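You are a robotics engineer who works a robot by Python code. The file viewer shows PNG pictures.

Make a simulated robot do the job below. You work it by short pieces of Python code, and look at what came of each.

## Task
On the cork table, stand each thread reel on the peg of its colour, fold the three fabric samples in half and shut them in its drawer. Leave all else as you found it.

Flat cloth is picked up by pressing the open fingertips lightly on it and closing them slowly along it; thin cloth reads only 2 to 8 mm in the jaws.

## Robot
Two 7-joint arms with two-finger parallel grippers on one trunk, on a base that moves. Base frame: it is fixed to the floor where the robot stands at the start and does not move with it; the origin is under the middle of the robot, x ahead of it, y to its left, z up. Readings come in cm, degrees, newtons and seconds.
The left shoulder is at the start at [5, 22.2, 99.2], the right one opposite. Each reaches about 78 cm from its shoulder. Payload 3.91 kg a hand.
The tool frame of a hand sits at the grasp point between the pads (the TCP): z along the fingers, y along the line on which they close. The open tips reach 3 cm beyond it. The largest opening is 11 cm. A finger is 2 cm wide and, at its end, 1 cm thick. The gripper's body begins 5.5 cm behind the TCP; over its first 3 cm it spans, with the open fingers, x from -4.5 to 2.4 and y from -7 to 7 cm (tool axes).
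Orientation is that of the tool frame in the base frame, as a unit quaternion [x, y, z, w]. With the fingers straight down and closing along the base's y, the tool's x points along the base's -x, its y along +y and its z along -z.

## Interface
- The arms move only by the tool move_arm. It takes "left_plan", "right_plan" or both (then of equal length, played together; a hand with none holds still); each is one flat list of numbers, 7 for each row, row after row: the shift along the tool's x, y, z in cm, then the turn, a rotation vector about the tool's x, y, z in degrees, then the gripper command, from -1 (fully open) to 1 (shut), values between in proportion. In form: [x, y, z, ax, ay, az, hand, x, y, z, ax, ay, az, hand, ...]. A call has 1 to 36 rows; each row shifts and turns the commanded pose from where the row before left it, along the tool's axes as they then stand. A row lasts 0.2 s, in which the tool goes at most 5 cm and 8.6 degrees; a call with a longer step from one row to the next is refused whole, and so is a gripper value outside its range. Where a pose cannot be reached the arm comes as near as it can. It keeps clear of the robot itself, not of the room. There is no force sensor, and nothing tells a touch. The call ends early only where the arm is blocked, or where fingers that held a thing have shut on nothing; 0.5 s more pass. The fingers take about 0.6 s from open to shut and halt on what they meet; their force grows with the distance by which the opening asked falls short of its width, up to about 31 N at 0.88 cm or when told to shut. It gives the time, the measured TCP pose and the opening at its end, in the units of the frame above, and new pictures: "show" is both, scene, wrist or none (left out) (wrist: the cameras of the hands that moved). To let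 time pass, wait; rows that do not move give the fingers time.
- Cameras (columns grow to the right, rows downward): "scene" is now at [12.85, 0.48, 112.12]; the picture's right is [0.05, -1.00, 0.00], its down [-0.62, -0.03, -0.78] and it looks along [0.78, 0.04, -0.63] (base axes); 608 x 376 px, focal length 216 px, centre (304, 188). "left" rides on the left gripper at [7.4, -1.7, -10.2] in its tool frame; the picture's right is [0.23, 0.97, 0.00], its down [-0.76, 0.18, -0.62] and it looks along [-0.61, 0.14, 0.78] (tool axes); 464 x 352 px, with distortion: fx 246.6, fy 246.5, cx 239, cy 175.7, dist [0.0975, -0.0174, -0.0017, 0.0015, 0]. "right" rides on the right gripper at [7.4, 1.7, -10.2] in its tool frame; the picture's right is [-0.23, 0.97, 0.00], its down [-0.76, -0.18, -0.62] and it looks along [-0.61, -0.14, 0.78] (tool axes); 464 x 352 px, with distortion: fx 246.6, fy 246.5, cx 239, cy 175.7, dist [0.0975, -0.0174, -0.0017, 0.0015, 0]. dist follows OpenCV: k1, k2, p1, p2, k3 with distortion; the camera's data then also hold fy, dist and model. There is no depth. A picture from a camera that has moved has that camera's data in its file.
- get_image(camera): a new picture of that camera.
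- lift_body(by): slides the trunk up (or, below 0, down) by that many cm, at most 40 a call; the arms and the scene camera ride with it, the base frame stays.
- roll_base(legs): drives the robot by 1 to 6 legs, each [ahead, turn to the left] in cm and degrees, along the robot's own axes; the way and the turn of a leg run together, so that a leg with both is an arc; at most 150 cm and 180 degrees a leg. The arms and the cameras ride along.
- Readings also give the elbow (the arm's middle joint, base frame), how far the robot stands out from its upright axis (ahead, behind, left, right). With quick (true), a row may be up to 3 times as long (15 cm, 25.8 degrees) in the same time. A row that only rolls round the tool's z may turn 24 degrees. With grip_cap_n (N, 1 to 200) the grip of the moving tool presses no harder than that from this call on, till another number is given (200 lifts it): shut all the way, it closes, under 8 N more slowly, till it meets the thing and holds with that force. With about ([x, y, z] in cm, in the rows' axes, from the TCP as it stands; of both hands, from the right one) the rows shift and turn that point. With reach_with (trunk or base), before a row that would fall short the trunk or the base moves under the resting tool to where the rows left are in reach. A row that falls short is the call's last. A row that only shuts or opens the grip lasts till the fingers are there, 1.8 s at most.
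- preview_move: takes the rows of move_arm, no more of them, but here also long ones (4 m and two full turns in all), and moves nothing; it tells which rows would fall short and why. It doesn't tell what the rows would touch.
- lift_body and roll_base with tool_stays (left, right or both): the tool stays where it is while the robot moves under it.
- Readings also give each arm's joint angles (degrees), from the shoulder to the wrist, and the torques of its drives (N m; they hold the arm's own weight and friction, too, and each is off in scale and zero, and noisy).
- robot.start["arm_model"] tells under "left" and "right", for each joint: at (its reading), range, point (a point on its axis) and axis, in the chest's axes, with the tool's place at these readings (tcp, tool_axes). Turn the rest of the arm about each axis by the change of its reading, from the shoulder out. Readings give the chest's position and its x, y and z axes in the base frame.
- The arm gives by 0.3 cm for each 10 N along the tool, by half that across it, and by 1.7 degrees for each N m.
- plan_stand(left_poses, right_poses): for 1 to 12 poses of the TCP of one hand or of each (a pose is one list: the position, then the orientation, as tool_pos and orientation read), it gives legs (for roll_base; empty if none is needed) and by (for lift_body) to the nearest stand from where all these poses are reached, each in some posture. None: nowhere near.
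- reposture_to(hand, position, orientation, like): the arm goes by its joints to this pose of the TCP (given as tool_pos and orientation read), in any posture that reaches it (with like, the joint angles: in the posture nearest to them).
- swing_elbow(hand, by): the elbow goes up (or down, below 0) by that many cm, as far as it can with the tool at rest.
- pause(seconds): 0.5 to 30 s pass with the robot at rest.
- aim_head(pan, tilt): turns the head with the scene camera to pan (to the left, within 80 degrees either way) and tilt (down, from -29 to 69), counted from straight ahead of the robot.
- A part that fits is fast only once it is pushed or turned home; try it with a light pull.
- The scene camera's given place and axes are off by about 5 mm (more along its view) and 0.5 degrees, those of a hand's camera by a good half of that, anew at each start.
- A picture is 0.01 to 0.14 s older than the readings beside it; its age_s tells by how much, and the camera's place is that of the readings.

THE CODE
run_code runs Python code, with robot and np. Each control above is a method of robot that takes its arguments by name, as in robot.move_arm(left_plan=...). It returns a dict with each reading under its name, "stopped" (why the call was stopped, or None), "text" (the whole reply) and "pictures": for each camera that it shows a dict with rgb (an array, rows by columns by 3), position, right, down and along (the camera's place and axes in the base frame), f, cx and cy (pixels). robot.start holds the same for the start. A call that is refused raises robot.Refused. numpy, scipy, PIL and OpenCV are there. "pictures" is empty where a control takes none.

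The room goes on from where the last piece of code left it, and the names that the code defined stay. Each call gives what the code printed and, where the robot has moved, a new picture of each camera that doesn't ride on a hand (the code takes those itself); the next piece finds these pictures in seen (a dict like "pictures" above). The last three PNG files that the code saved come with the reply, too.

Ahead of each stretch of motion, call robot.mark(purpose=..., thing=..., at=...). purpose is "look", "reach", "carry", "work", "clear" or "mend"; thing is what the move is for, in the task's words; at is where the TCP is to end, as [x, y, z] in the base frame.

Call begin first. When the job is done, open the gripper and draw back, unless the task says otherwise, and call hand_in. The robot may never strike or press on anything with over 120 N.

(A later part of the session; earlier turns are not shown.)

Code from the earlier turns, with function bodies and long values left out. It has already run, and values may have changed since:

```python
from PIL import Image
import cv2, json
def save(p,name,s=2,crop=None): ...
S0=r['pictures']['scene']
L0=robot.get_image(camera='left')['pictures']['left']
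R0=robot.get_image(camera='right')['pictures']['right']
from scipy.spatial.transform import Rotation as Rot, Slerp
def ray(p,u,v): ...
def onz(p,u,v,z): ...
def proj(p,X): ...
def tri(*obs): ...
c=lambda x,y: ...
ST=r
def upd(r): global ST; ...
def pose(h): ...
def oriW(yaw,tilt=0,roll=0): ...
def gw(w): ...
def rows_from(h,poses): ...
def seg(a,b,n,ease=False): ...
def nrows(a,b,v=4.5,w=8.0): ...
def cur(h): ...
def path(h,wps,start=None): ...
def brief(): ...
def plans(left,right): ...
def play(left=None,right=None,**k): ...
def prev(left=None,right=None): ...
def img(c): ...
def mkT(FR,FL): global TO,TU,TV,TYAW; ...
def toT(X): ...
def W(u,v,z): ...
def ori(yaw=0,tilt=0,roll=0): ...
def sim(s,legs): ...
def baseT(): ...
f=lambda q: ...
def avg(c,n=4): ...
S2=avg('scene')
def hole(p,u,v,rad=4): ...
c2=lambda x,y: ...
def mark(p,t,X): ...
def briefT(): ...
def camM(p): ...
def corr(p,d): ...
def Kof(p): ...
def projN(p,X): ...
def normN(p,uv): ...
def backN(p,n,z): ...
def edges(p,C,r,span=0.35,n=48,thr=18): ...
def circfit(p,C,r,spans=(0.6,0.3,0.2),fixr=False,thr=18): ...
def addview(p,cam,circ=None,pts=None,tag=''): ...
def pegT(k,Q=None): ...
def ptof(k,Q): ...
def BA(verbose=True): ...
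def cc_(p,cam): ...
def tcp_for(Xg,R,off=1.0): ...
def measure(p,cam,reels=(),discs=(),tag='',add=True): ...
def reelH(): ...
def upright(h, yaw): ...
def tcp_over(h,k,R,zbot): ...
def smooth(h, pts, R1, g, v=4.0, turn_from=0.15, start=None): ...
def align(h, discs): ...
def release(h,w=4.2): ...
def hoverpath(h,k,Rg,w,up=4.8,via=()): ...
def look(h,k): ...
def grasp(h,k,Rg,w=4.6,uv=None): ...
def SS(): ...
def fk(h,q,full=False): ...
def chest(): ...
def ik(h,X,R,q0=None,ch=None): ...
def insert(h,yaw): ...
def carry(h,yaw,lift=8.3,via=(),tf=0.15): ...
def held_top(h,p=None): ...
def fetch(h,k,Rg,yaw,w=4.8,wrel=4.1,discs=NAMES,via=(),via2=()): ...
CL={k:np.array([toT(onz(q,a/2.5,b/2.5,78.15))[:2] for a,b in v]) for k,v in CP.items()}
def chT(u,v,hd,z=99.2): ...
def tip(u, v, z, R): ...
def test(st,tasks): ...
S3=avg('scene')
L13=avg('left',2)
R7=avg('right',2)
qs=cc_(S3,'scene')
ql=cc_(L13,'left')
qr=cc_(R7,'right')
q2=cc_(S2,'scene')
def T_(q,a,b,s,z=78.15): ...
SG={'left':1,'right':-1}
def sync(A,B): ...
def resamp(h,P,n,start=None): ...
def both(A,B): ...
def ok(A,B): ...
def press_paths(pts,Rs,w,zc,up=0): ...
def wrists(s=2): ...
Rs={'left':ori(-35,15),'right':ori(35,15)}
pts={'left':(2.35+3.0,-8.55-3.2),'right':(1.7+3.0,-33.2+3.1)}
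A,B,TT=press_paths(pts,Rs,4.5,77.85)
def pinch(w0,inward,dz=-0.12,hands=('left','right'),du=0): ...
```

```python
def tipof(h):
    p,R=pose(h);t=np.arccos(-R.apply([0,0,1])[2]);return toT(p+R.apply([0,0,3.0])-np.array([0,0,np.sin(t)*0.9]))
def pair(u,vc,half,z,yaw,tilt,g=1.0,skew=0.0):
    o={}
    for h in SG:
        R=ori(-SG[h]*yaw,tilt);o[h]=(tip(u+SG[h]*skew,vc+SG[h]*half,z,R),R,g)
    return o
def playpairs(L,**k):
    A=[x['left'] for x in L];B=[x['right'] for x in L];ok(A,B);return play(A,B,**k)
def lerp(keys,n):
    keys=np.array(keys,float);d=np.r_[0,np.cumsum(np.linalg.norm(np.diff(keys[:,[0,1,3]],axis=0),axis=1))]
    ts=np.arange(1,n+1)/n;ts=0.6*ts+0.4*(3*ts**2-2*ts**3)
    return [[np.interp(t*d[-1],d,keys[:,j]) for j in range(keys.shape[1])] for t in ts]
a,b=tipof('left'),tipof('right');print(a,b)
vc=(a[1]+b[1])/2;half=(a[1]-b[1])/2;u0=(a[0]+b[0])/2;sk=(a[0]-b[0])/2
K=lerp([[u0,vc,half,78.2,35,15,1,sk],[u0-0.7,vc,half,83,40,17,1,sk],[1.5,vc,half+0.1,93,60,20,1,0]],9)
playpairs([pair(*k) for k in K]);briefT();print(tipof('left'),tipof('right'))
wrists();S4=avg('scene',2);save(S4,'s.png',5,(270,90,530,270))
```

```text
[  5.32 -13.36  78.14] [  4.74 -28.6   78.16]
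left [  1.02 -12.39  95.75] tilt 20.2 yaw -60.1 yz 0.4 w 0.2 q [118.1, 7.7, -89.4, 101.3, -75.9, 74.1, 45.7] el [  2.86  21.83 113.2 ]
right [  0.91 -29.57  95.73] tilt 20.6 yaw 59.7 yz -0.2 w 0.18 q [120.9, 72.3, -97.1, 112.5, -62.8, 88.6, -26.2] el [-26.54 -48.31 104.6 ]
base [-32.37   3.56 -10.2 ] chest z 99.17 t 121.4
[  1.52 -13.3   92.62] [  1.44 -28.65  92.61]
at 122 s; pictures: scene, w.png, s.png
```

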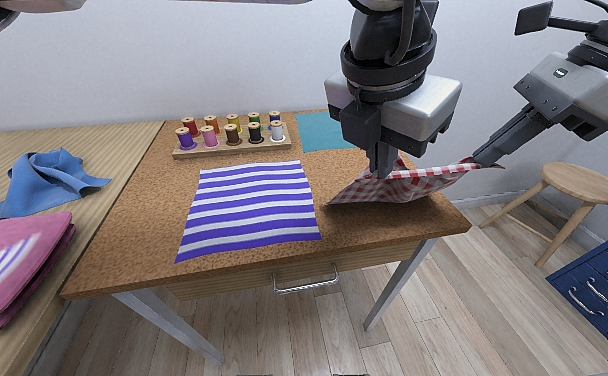

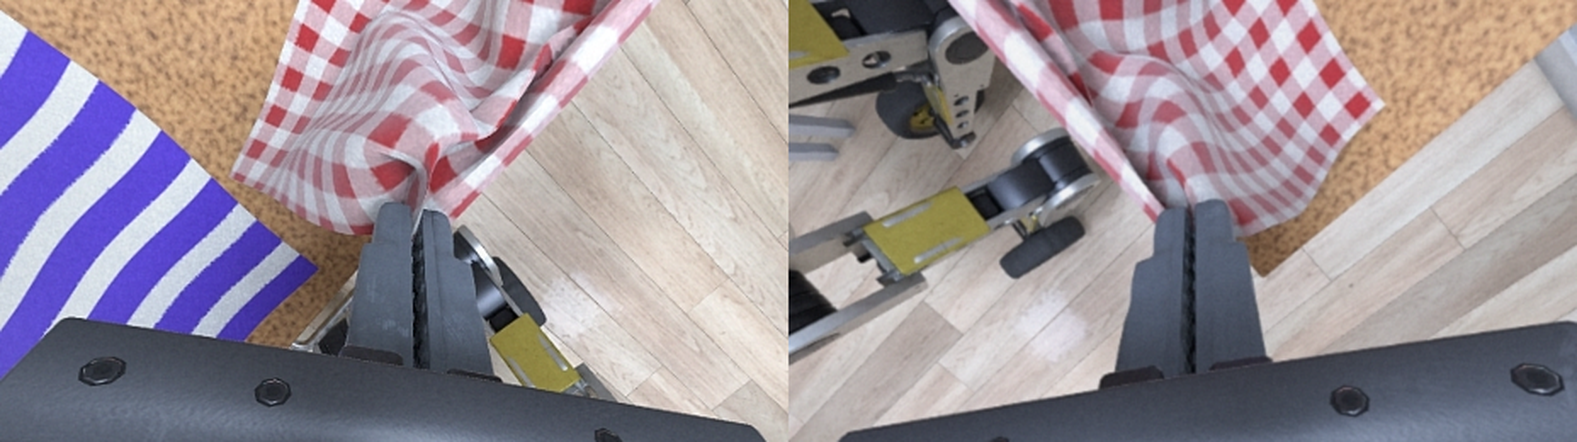

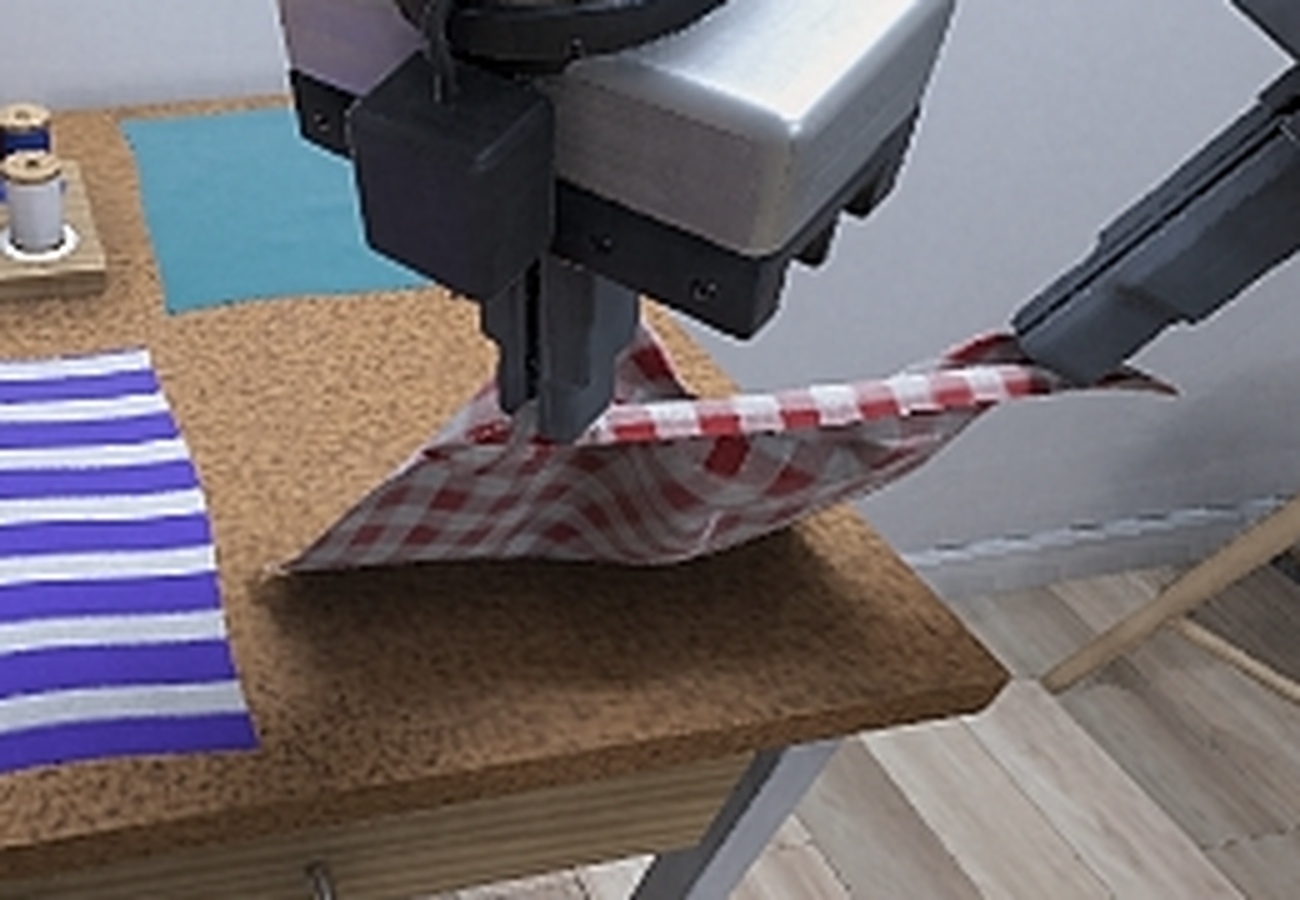

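```python
a,b=wrists();qa,qb,qs=cc_(a,'left'),cc_(b,'right'),cc_(S4,'scene')
print('far left',toT(onz(qa,232/1.7,176/1.7,78.3)),toT(onz(qs,270+268/5,90+573/5,78.3)),toT(tri((qa,232/1.7,176/1.7),(qs,270+268/5,90+573/5))[0]))
print('far right',toT(onz(qb,1385/1.7-464,104/1.7,78.3)))
print('left edge',toT(onz(qa,300/1.7,0,78.3)),toT(onz(qa,265/1.7,110/1.7,78.3)),'right edge',toT(onz(qb,1312/1.7-464,0,78.3)))
print('s2',toT(onz(qa,318/1.7,268/1.7,78.3)))
```

```text
far left [ 9.61 -7.27 78.3 ] [10.17 -8.49 78.3 ] [ 9.16 -7.87 79.71]
far right [ 12.23 -31.81  78.3 ]
left edge [ 12.14 -17.79  78.3 ] [ 10.35 -11.85  78.3 ] right edge [ 12.28 -24.67  78.3 ]
s2 [ 1.76 -6.04 78.3 ]
at 122 s; pictures: w.png
```

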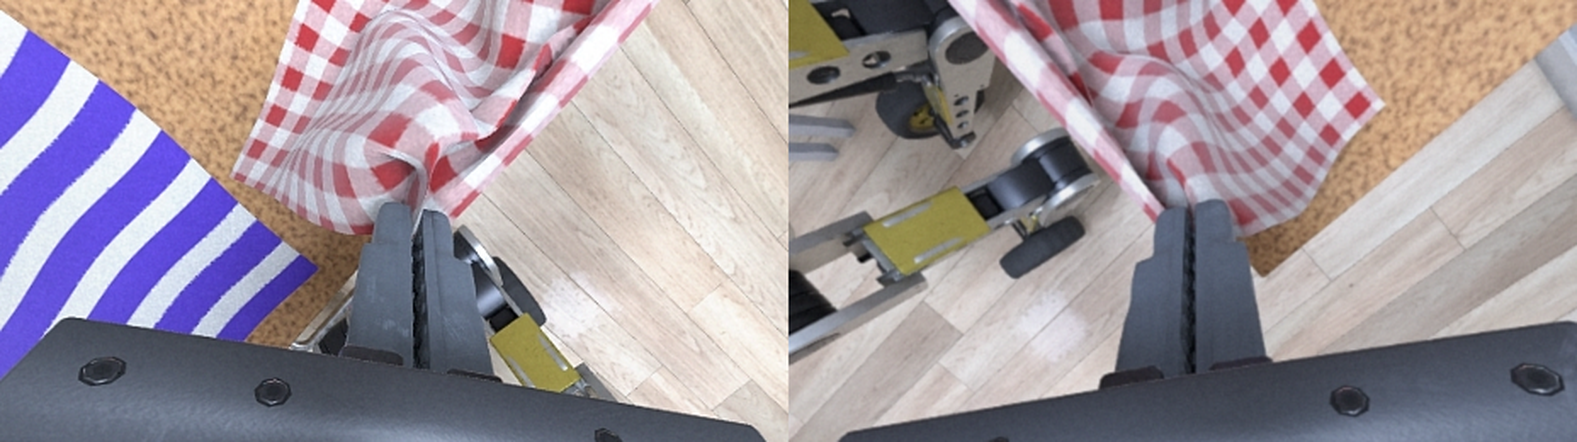

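```python
K=lerp([[1.5,vc,half+0.1,92.6,60,20],[4.0,vc+0.4,half+0.1,89.0,68,20],[7.5,vc+0.8,half+0.1,85.5,75,20]],6)
playpairs([pair(*k) for k in K]);print(tipof('left'),tipof('right'))
a,b=wrists();S4=avg('scene',2);save(S4,'s.png',5,(270,90,530,270))
```

```text
[  7.59 -12.37  85.41] [  7.58 -27.83  85.41]
at 123 s; pictures: scene, w.png, s.png
```

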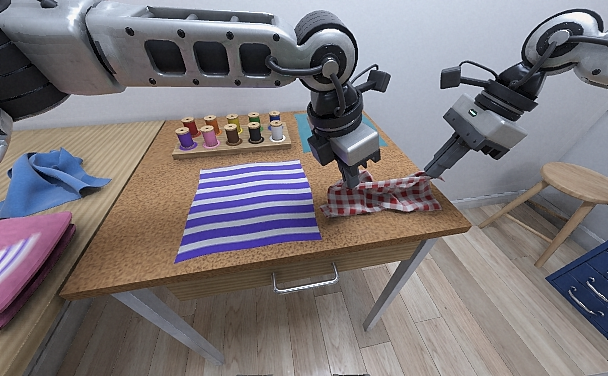

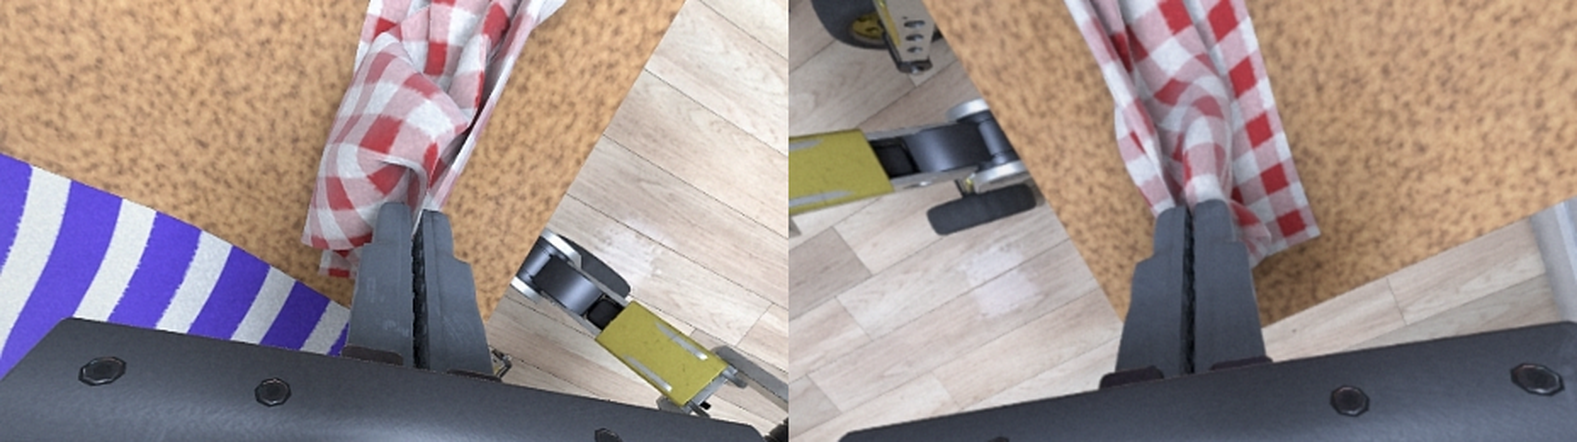

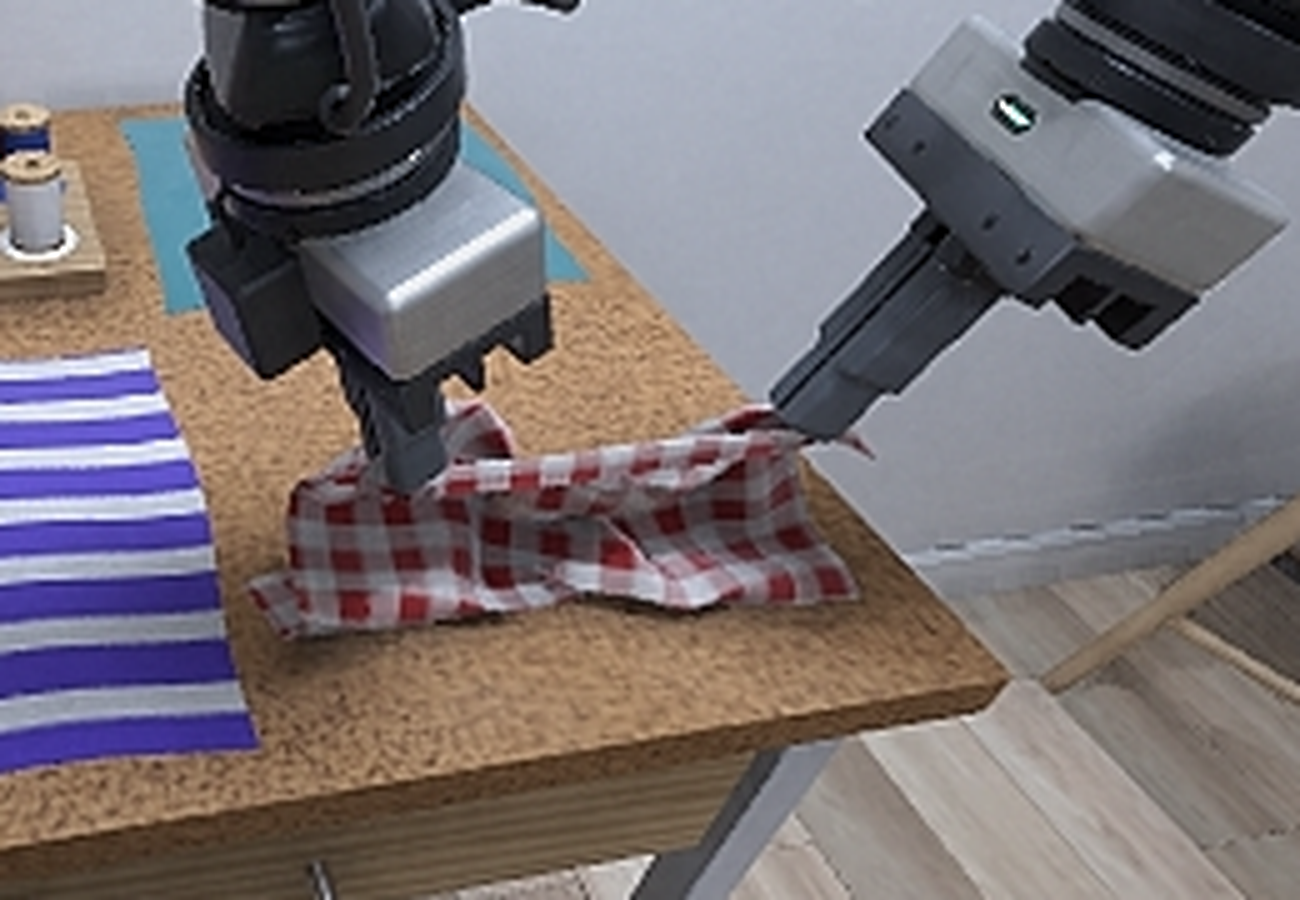

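```python
import time
vc=-20.6
K=lerp([[7.6,-20.1,half+0.1,85.4,75,20],[8.5,vc,half+0.1,95,55,22],[12,vc,half+0.1,102,42,28],[17,vc,half+0.1,103.5,35,30]],10)
mark('mend','checked fabric sample',pair(*K[-1])['left'][0])
playpairs([pair(*k) for k in K]);print(tipof('left'),tipof('right'))
a,b=wrists();S4=avg('scene',2);save(S4,'s.png',5,(270,40,530,240))
```

```text
[ 17.   -12.93 103.62] [ 16.98 -28.39 103.6 ]
at 128 s; pictures: scene, w.png, s.png
```

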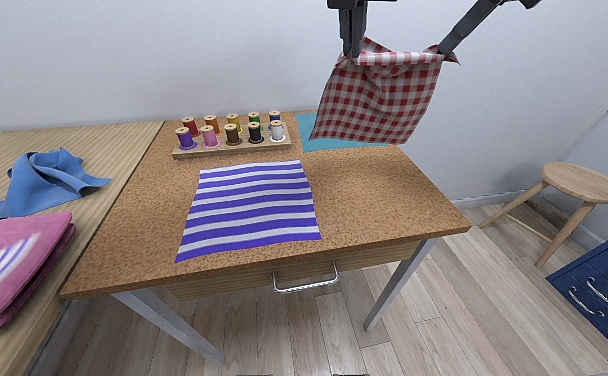

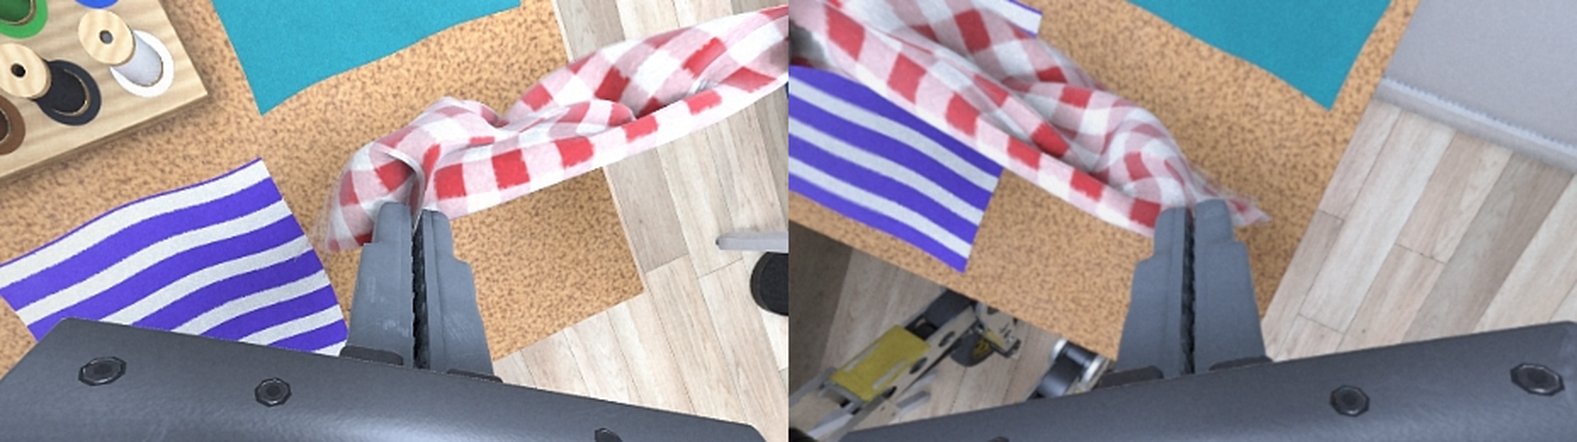

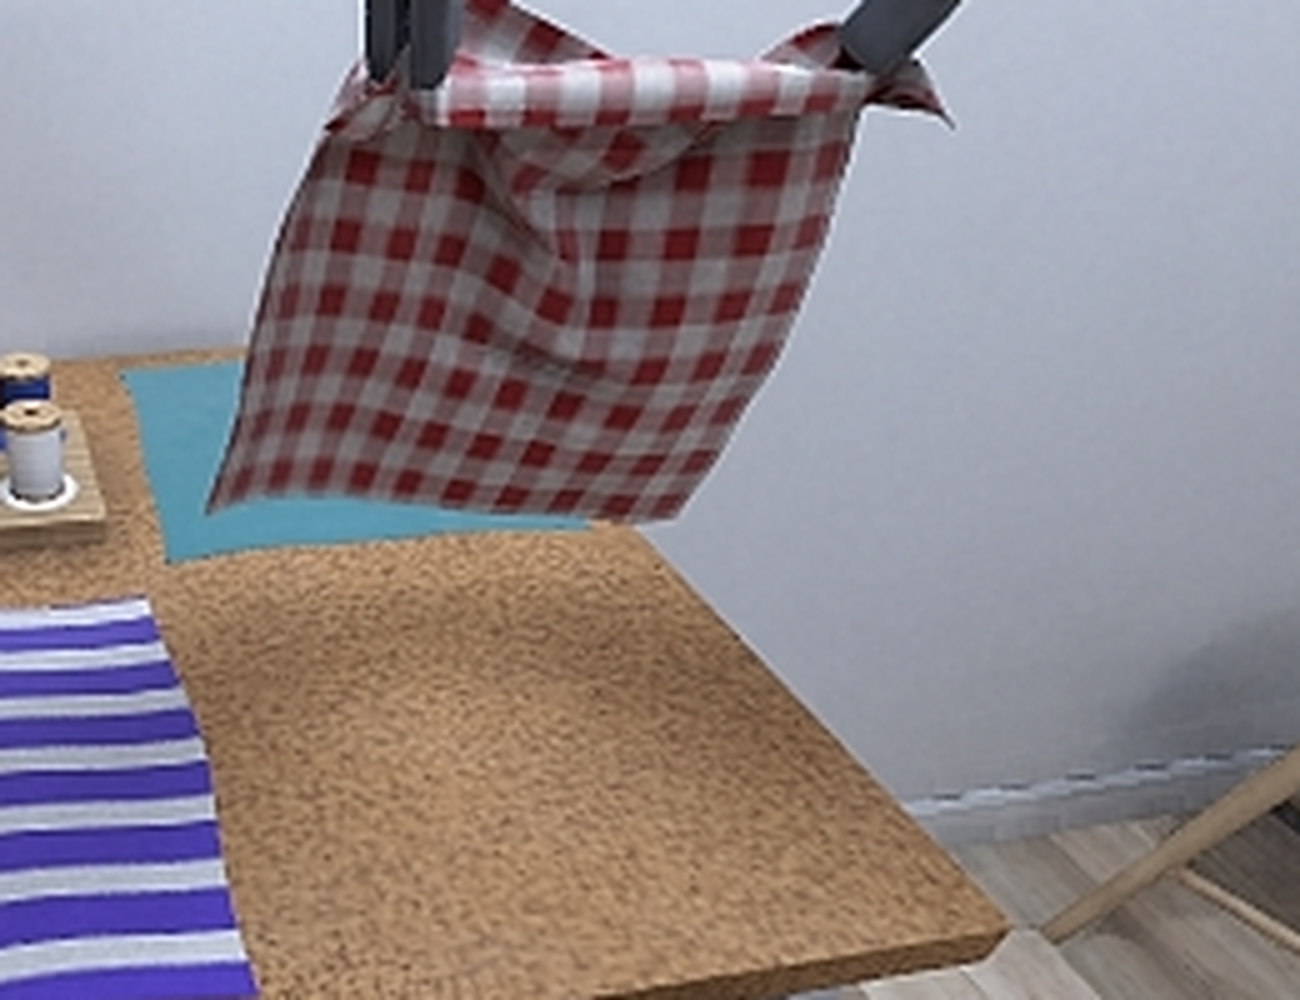

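```python
time.sleep(2.0)
S4=img('scene');save(S4,'s.png',5,(270,40,530,240));qs=cc_(S4,'scene')
def onu(q,a,b,u):
    o,d=ray(q,a,b);s=(u-toT(o)[0])/(d[:2]@TU);return toT(o+s*d)
for u in (17,19): print(onu(qs,270+207/5,40+515/5,u),onu(qs,270+678/5,40+518/5,u),onu(qs,270+450/5,40+503/5,u))
a,b=wrists()
```

```text
[17.   -6.98 89.05] [ 17.   -27.94  86.81] [ 17.   -17.16  88.59]
[19.   -7.43 87.83] [ 19.   -29.53  85.46] [ 19.   -18.17  87.35]
at 129 s; pictures: s.png, w.png
```

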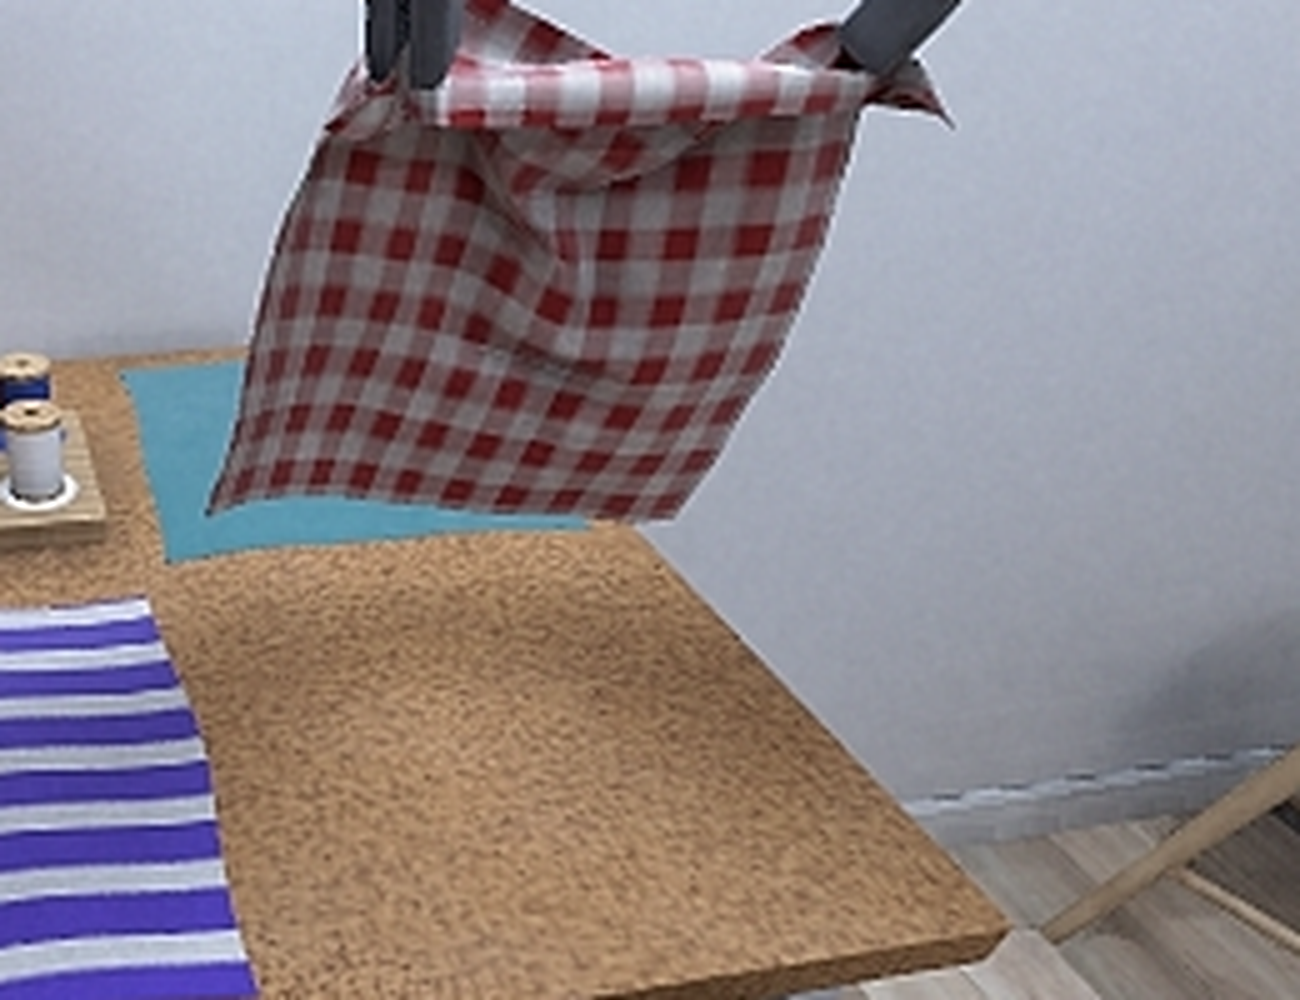

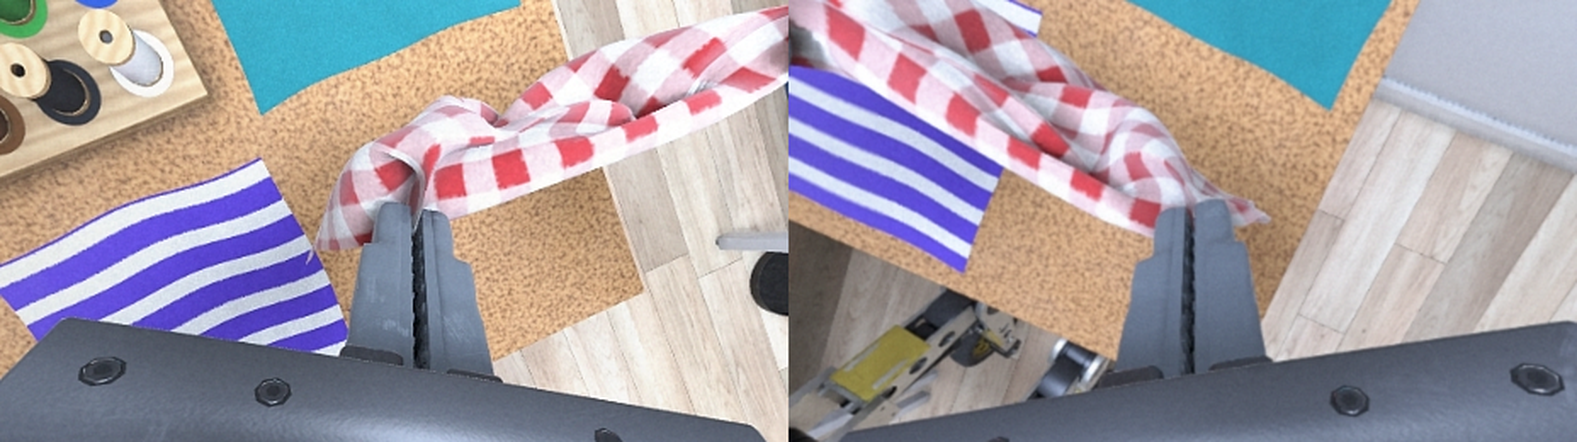

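```python
vc=-20.9
K=lerp([[17,-20.65,half+0.1,103.6,35,30],[23,vc,half+0.1,101,35,33],[25.5,vc,half+0.1,97.5,35,33]],5)
K+=lerp([[25.5,vc,half+0.1,97.5,35,33],[19,vc,half+0.1,92.5,35,28],[10.5,vc,half+0.1,85.5,35,20],[5.2,vc,half+0.1,80.2,35,15],[4.6,vc,half+0.1,78.9,35,15]],12)
mark('mend','checked fabric sample',pair(*K[-1])['left'][0])
playpairs([pair(*k) for k in K]);print(tipof('left'),tipof('right'))
a,b=wrists();S4=avg('scene',2);save(S4,'s.png',5,(270,90,530,270))
```

```text
[  4.57 -13.2   78.96] [  4.65 -28.51  78.83]
at 133 s; pictures: scene, w.png, s.png
```

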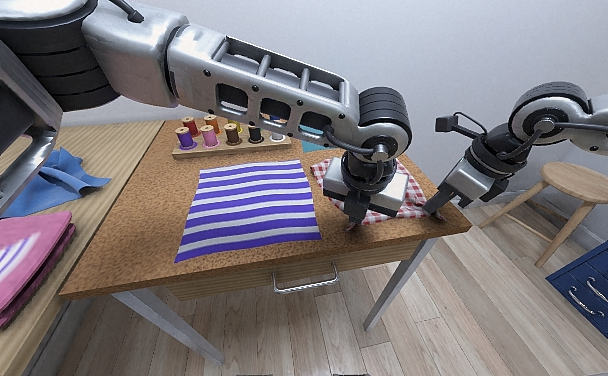

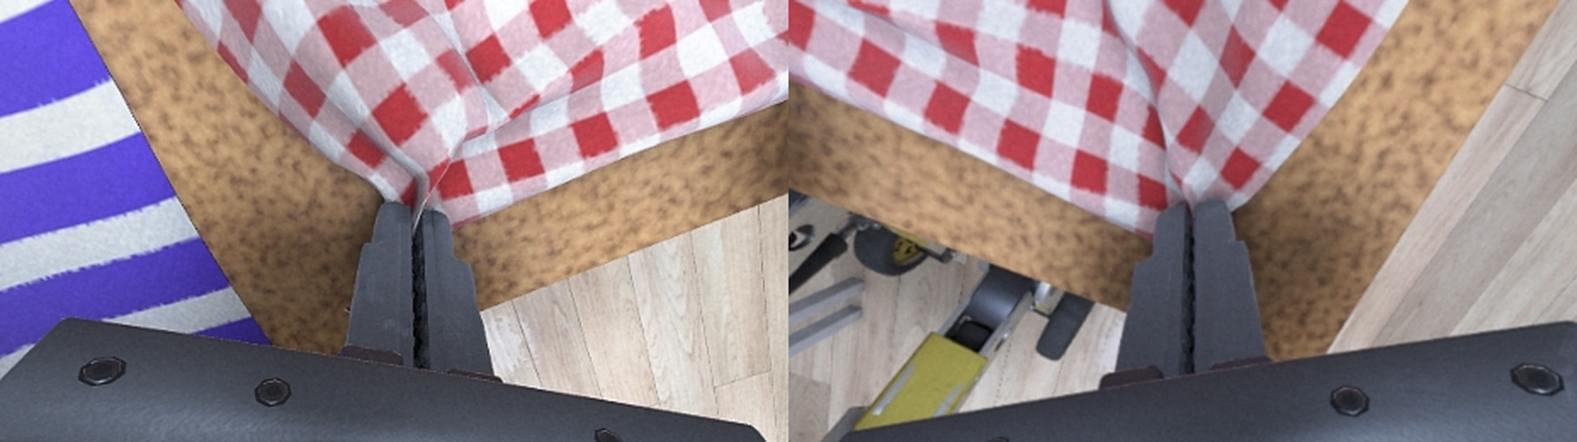

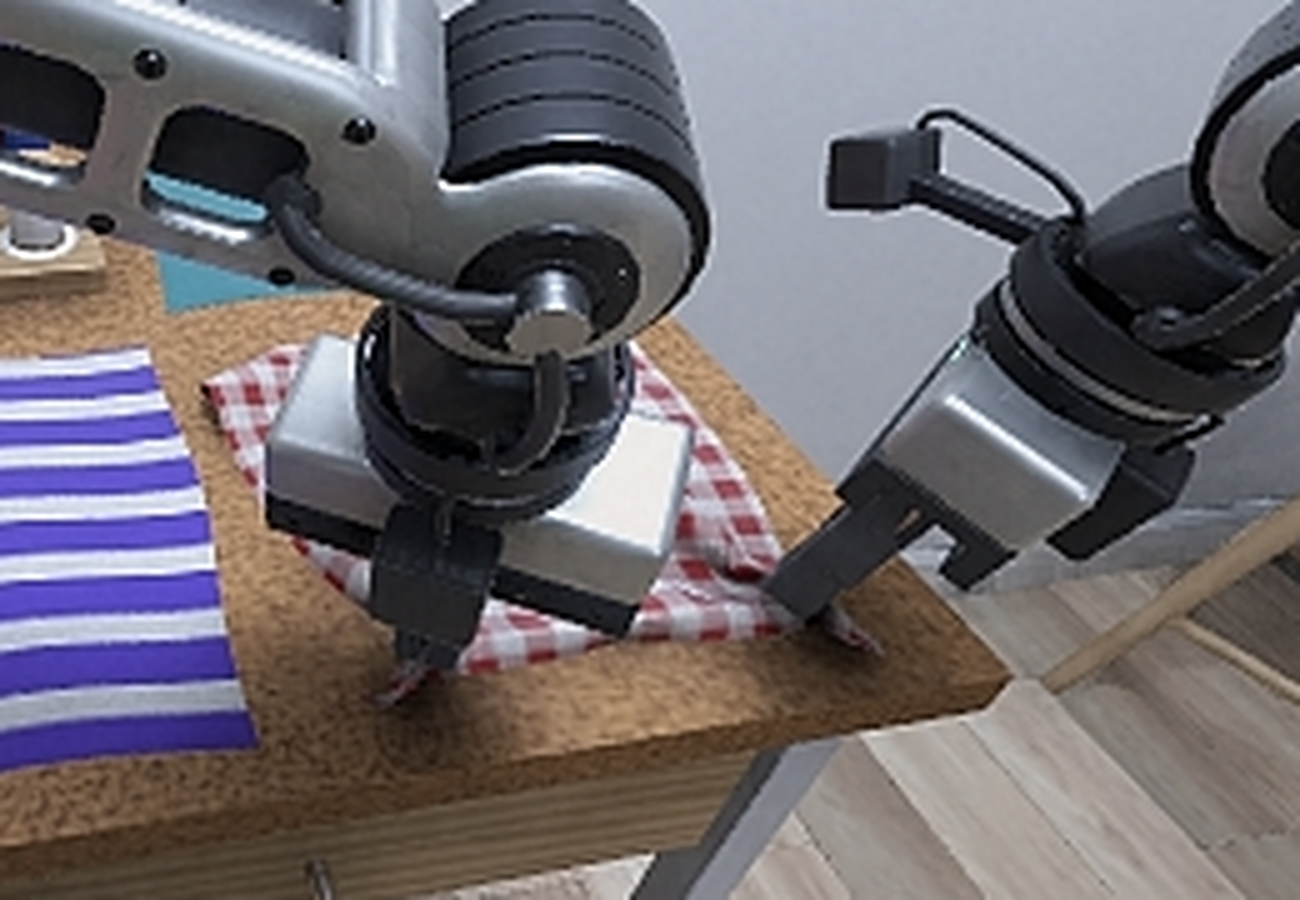

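```python
L=[pair(4.6,vc,half+0.1,78.3,35,15),pair(4.6,vc,half+0.1,77.98,35,15)]
for w in (1.4,2.2,3.0,3.8,4.5,4.5):
    L.append(pair(4.6,vc,half+0.1+1.7*w/4.5,77.98,35,15,gw(w)))
L+=[pair(4.6,vc,half+1.8,79.0,35,15,gw(4.5)),pair(4.8,vc,half+1.9,81.5,38,15,gw(4.5))]
L+=[pair(*k,g=gw(4.5)) for k in lerp([[4.8,vc,half+1.9,81.5,38,15],[7,vc,10.3,85.5,60,15],[12,vc,10.5,87,90,15]],9)]
playpairs(L);print(tipof('left'),tipof('right'));briefT()
a,b=wrists();S4=avg('scene',2);save(S4,'s.png',5,(270,90,530,270))
```

```text
[ 11.95 -10.36  87.  ] [ 12.03 -31.36  87.01]
left [11.96 -9.57 90.13] tilt 15.1 yaw -90.1 yz 0.1 w 4.52 q [104.4, 11.8, -91.7, 82.5, -73.7, 78.2, -9.3] el [  5.55  23.48 106.4 ]
right [ 12.02 -32.14  90.14] tilt 15.1 yaw 90.1 yz 0.2 w 4.48 q [110.2, 50.6, -103.4, 79.9, -63.7, 89.6, -71.3] el [-15.93 -44.13 105.8 ]
base [-32.37   3.56 -10.2 ] chest z 99.18 t 137.7
at 138 s; pictures: scene, w.png, s.png
```

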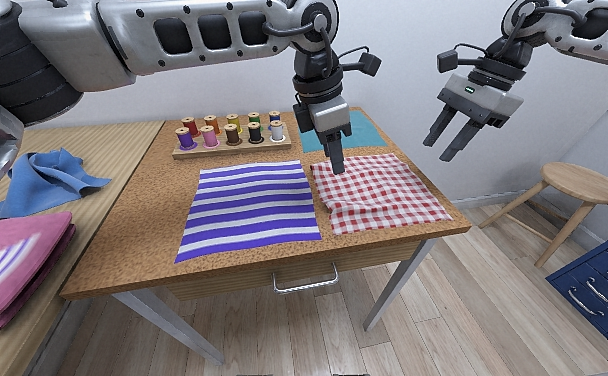

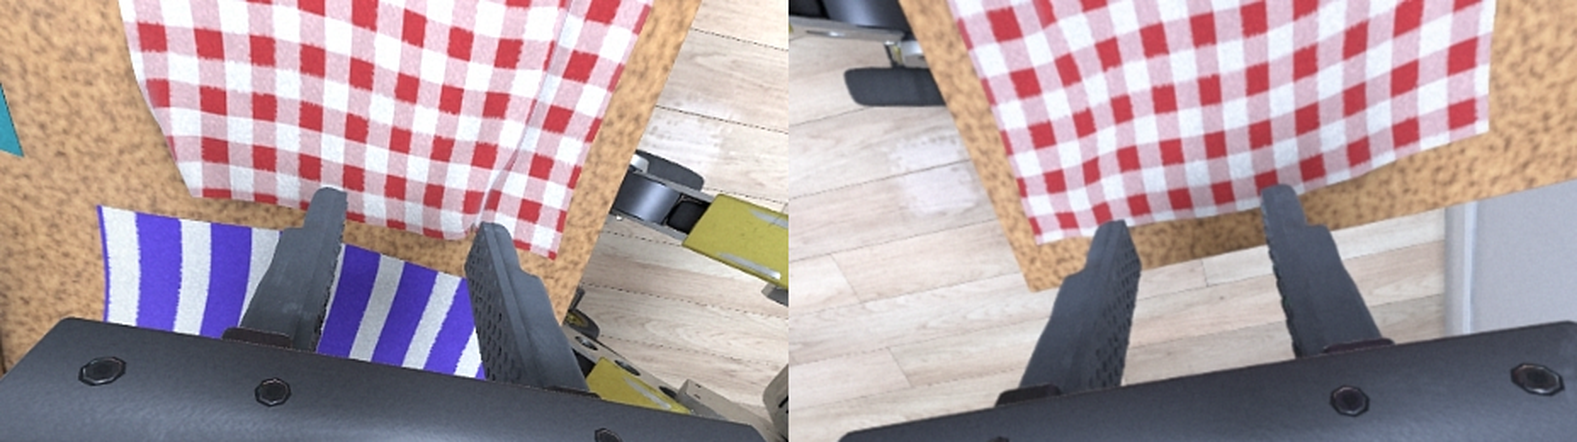

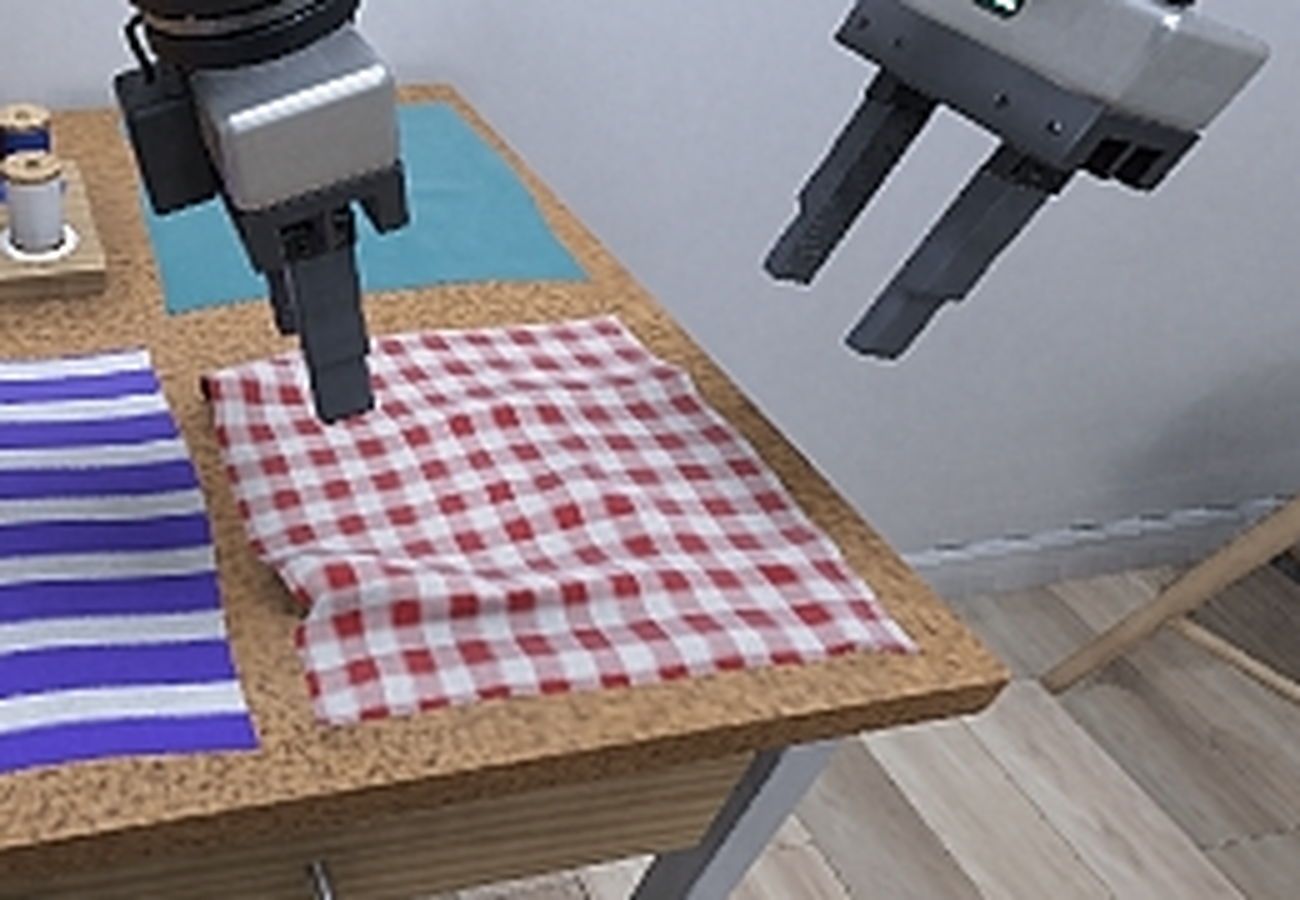

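```python
from PIL import ImageDraw
def rect(p,cam,ur,vr,z=78.3,s=20,grid=True):
    q=cc_(p,cam);U,V=np.meshgrid(np.arange(ur[1],ur[0],-1/s),np.arange(vr[1],vr[0],-1/s),indexing='ij')
    X=np.c_[TO[0]+U.ravel()*TU[0]+V.ravel()*TV[0],TO[1]+U.ravel()*TU[1]+V.ravel()*TV[1],np.full(U.size,z)]
    cc=(X-q['position'])@camM(q);x,y=cc[:,0]/cc[:,2],cc[:,1]/cc[:,2];K,D=Kof(q);r2=x*x+y*y;f=1+D[0]*r2+D[1]*r2*r2
    px=K[0,0]*(x*f+2*D[2]*x*y+D[3]*(r2+2*x*x))+K[0,2];py=K[1,1]*(y*f+D[2]*(r2+2*y*y)+2*D[3]*x*y)+K[1,2]
    bad=(cc[:,2]<1)|((r2>2.2)&('dist' in q));px[bad]=-9
    im=Image.fromarray(cv2.remap(p['rgb'],(px-.5).reshape(U.shape).astype('f4'),(py-.5).reshape(U.shape).astype('f4'),cv2.INTER_CUBIC))
    d=ImageDraw.Draw(im,'RGBA')
    if grid:
        for u in range(int(np.ceil(ur[0]/5)*5),int(ur[1])+1,5): d.line([(0,(ur[1]-u)*s),(im.width,(ur[1]-u)*s)],fill=(0,255,0,110));d.text((2,(ur[1]-u)*s),str(u),fill=(0,0,0))
        for v in range(int(np.ceil(vr[0]/5)*5),int(vr[1])+1,5): d.line([((vr[1]-v)*s,0),((vr[1]-v)*s,im.height)],fill=(0,255,0,110));d.text(((vr[1]-v)*s+2,2),str(v),fill=(0,0,0))
    return np.array(im)
def rects(name,L,ur,vr,z=78.3,s=20): Image.fromarray(np.hstack([rect(p,c,ur,vr,z,s) for p,c in L])).save(name)
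rects('a.png',[(a,'left'),(b,'right')],(-1,30),(-36,-5),s=24)
rects('b.png',[(S2,'scene'),(S4,'scene')],(-1,30),(-36,-5),s=24)
```

```text
at 138 s; pictures: a.png, b.png
```

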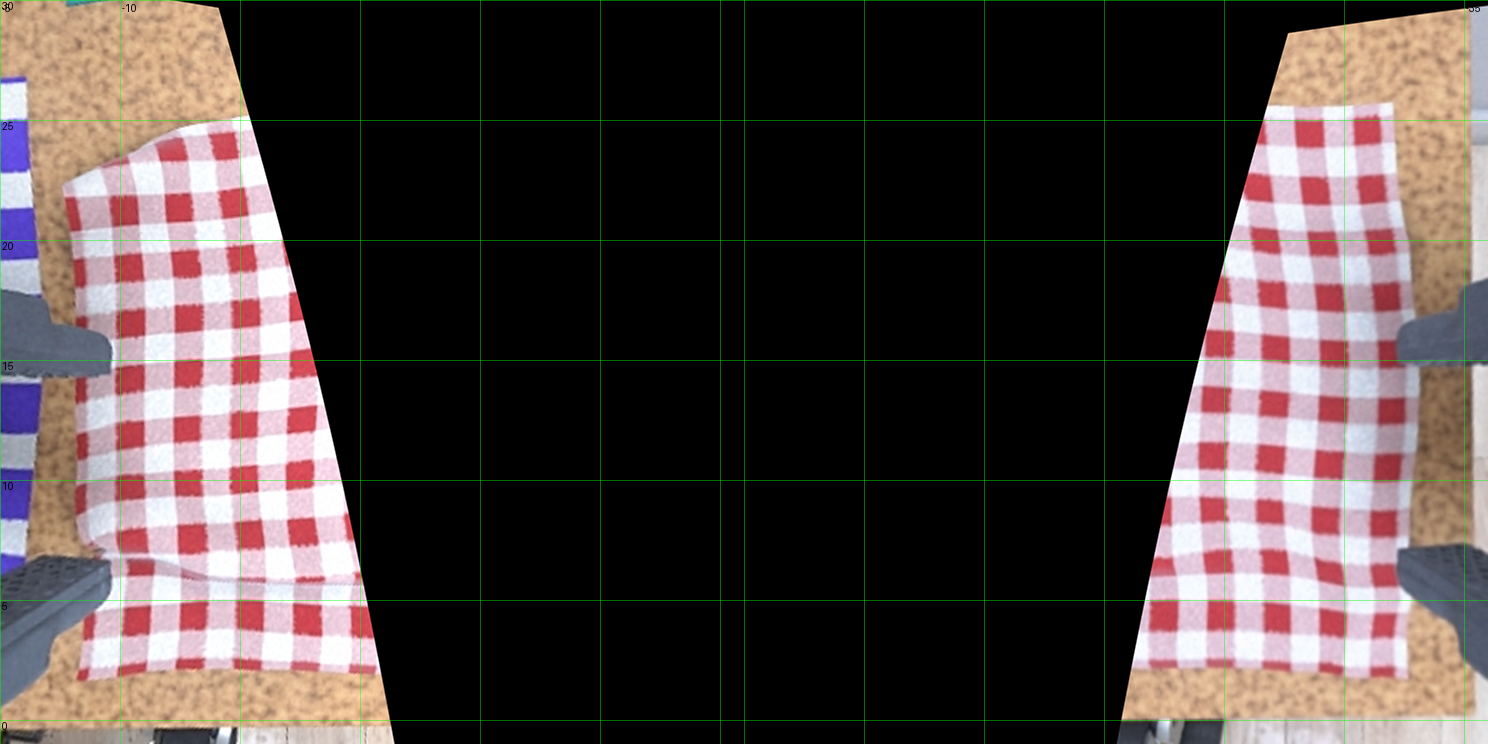

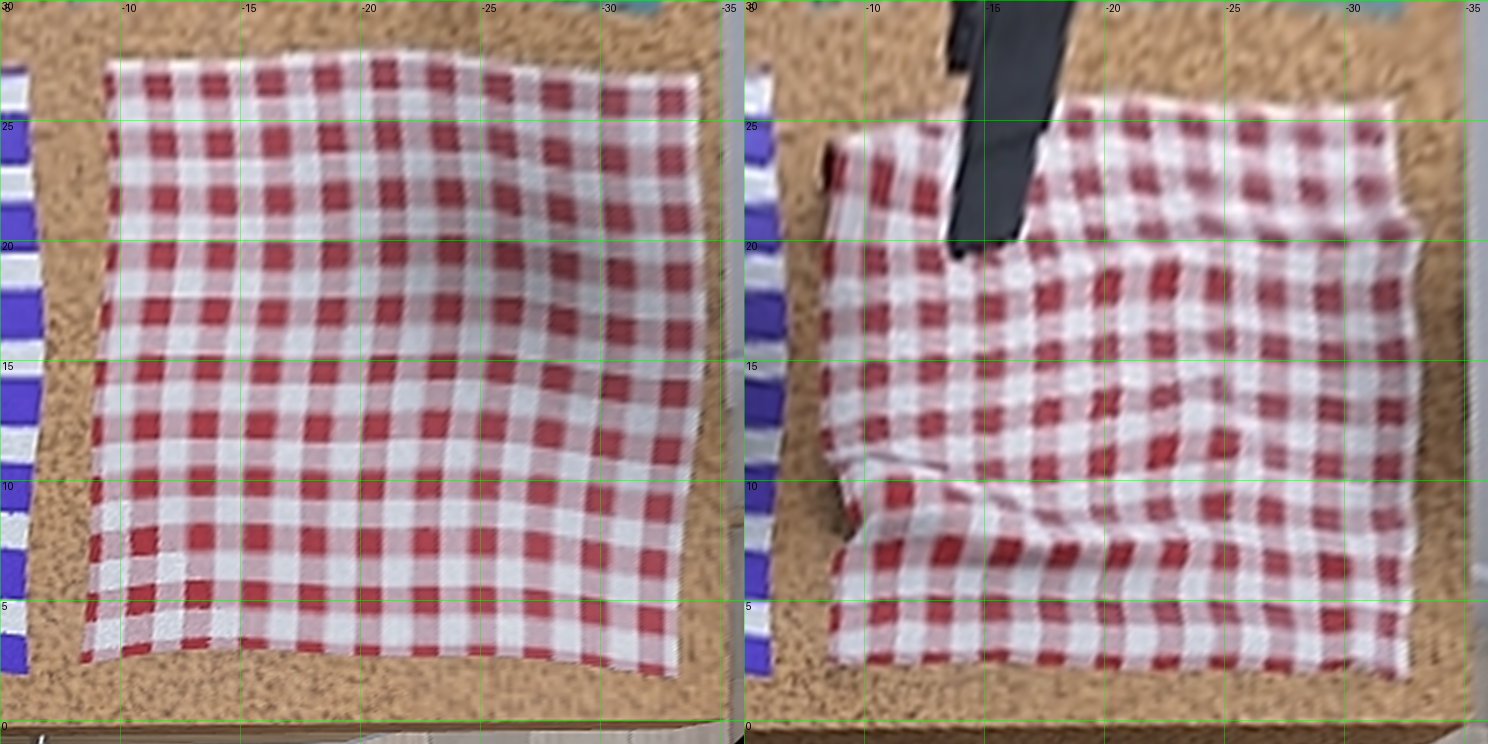

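```python
Rs={'left':ori(-92,15),'right':ori(88,15)}
A,B,TT=press_paths({'left':(12.4,-10.1),'right':(13.3,-31.0)},Rs,4.0,77.87) if False else (None,None,None)
def press2(pts,Rs,w,zc=77.87,via=None,hz=2.0):
    PP={};TT={}
    for h in SG:
        T=tip(*pts[h],zc,Rs[h]);TT[h]=T
        PP[h]=smooth(h,(via[h] if via else [])+[T+[0,0,hz+2.2],T+[0,0,hz]],Rs[h],gw(w),4.2,0.1 if via else 0)
    A,B=both(PP['left'],PP['right'])
    A+=[(TT['left']+[0,0,d],Rs['left'],gw(w)) for d in (0.9,0.35,0)];B+=[(TT['right']+[0,0,d],Rs['right'],gw(w)) for d in (0.9,0.35,0)]
    ok(A,B);play(A,B)
    for h in SG: print(h,'off',toT(pose(h)[0])-toT(TT[h]),'tip',tipof(h))
    return TT
mark('reach','checked fabric sample',tip(12.4,-10.1,78,Rs['left']))
TT=press2({'left':(12.4,-10.1),'right':(13.3,-31.0)},Rs,4.0)
a0,b0=wrists()
mark('work','checked fabric sample',pose('left')[0])
pinch(4.0,0,dz=0)
a,b=wrists();save(img('scene'),'s.png',5,(270,110,530,270))
Image.fromarray(np.hstack([a0['rgb'][:260],b0['rgb'][:260]])).resize((1578,442),Image.LANCZOS).save('w0.png')
```

```text
left off [-0.01  0.02  0.28] tip [ 12.41 -10.08  78.15]
right off [-0.02 -0.03  0.3 ] tip [ 13.28 -31.05  78.17]
left w 0.19 off [ 0.06 -0.04  0.  ] [11.86, 0.42, 2.0, 0.87, 0.15, -0.13, -0.03]
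right w 0.19 off [0.04 0.03 0.  ] [9.69, -0.99, 3.22, -1.23, -0.36, -0.04, 0.02]
at 142 s; pictures: scene, w.png, s.png, w0.png
```

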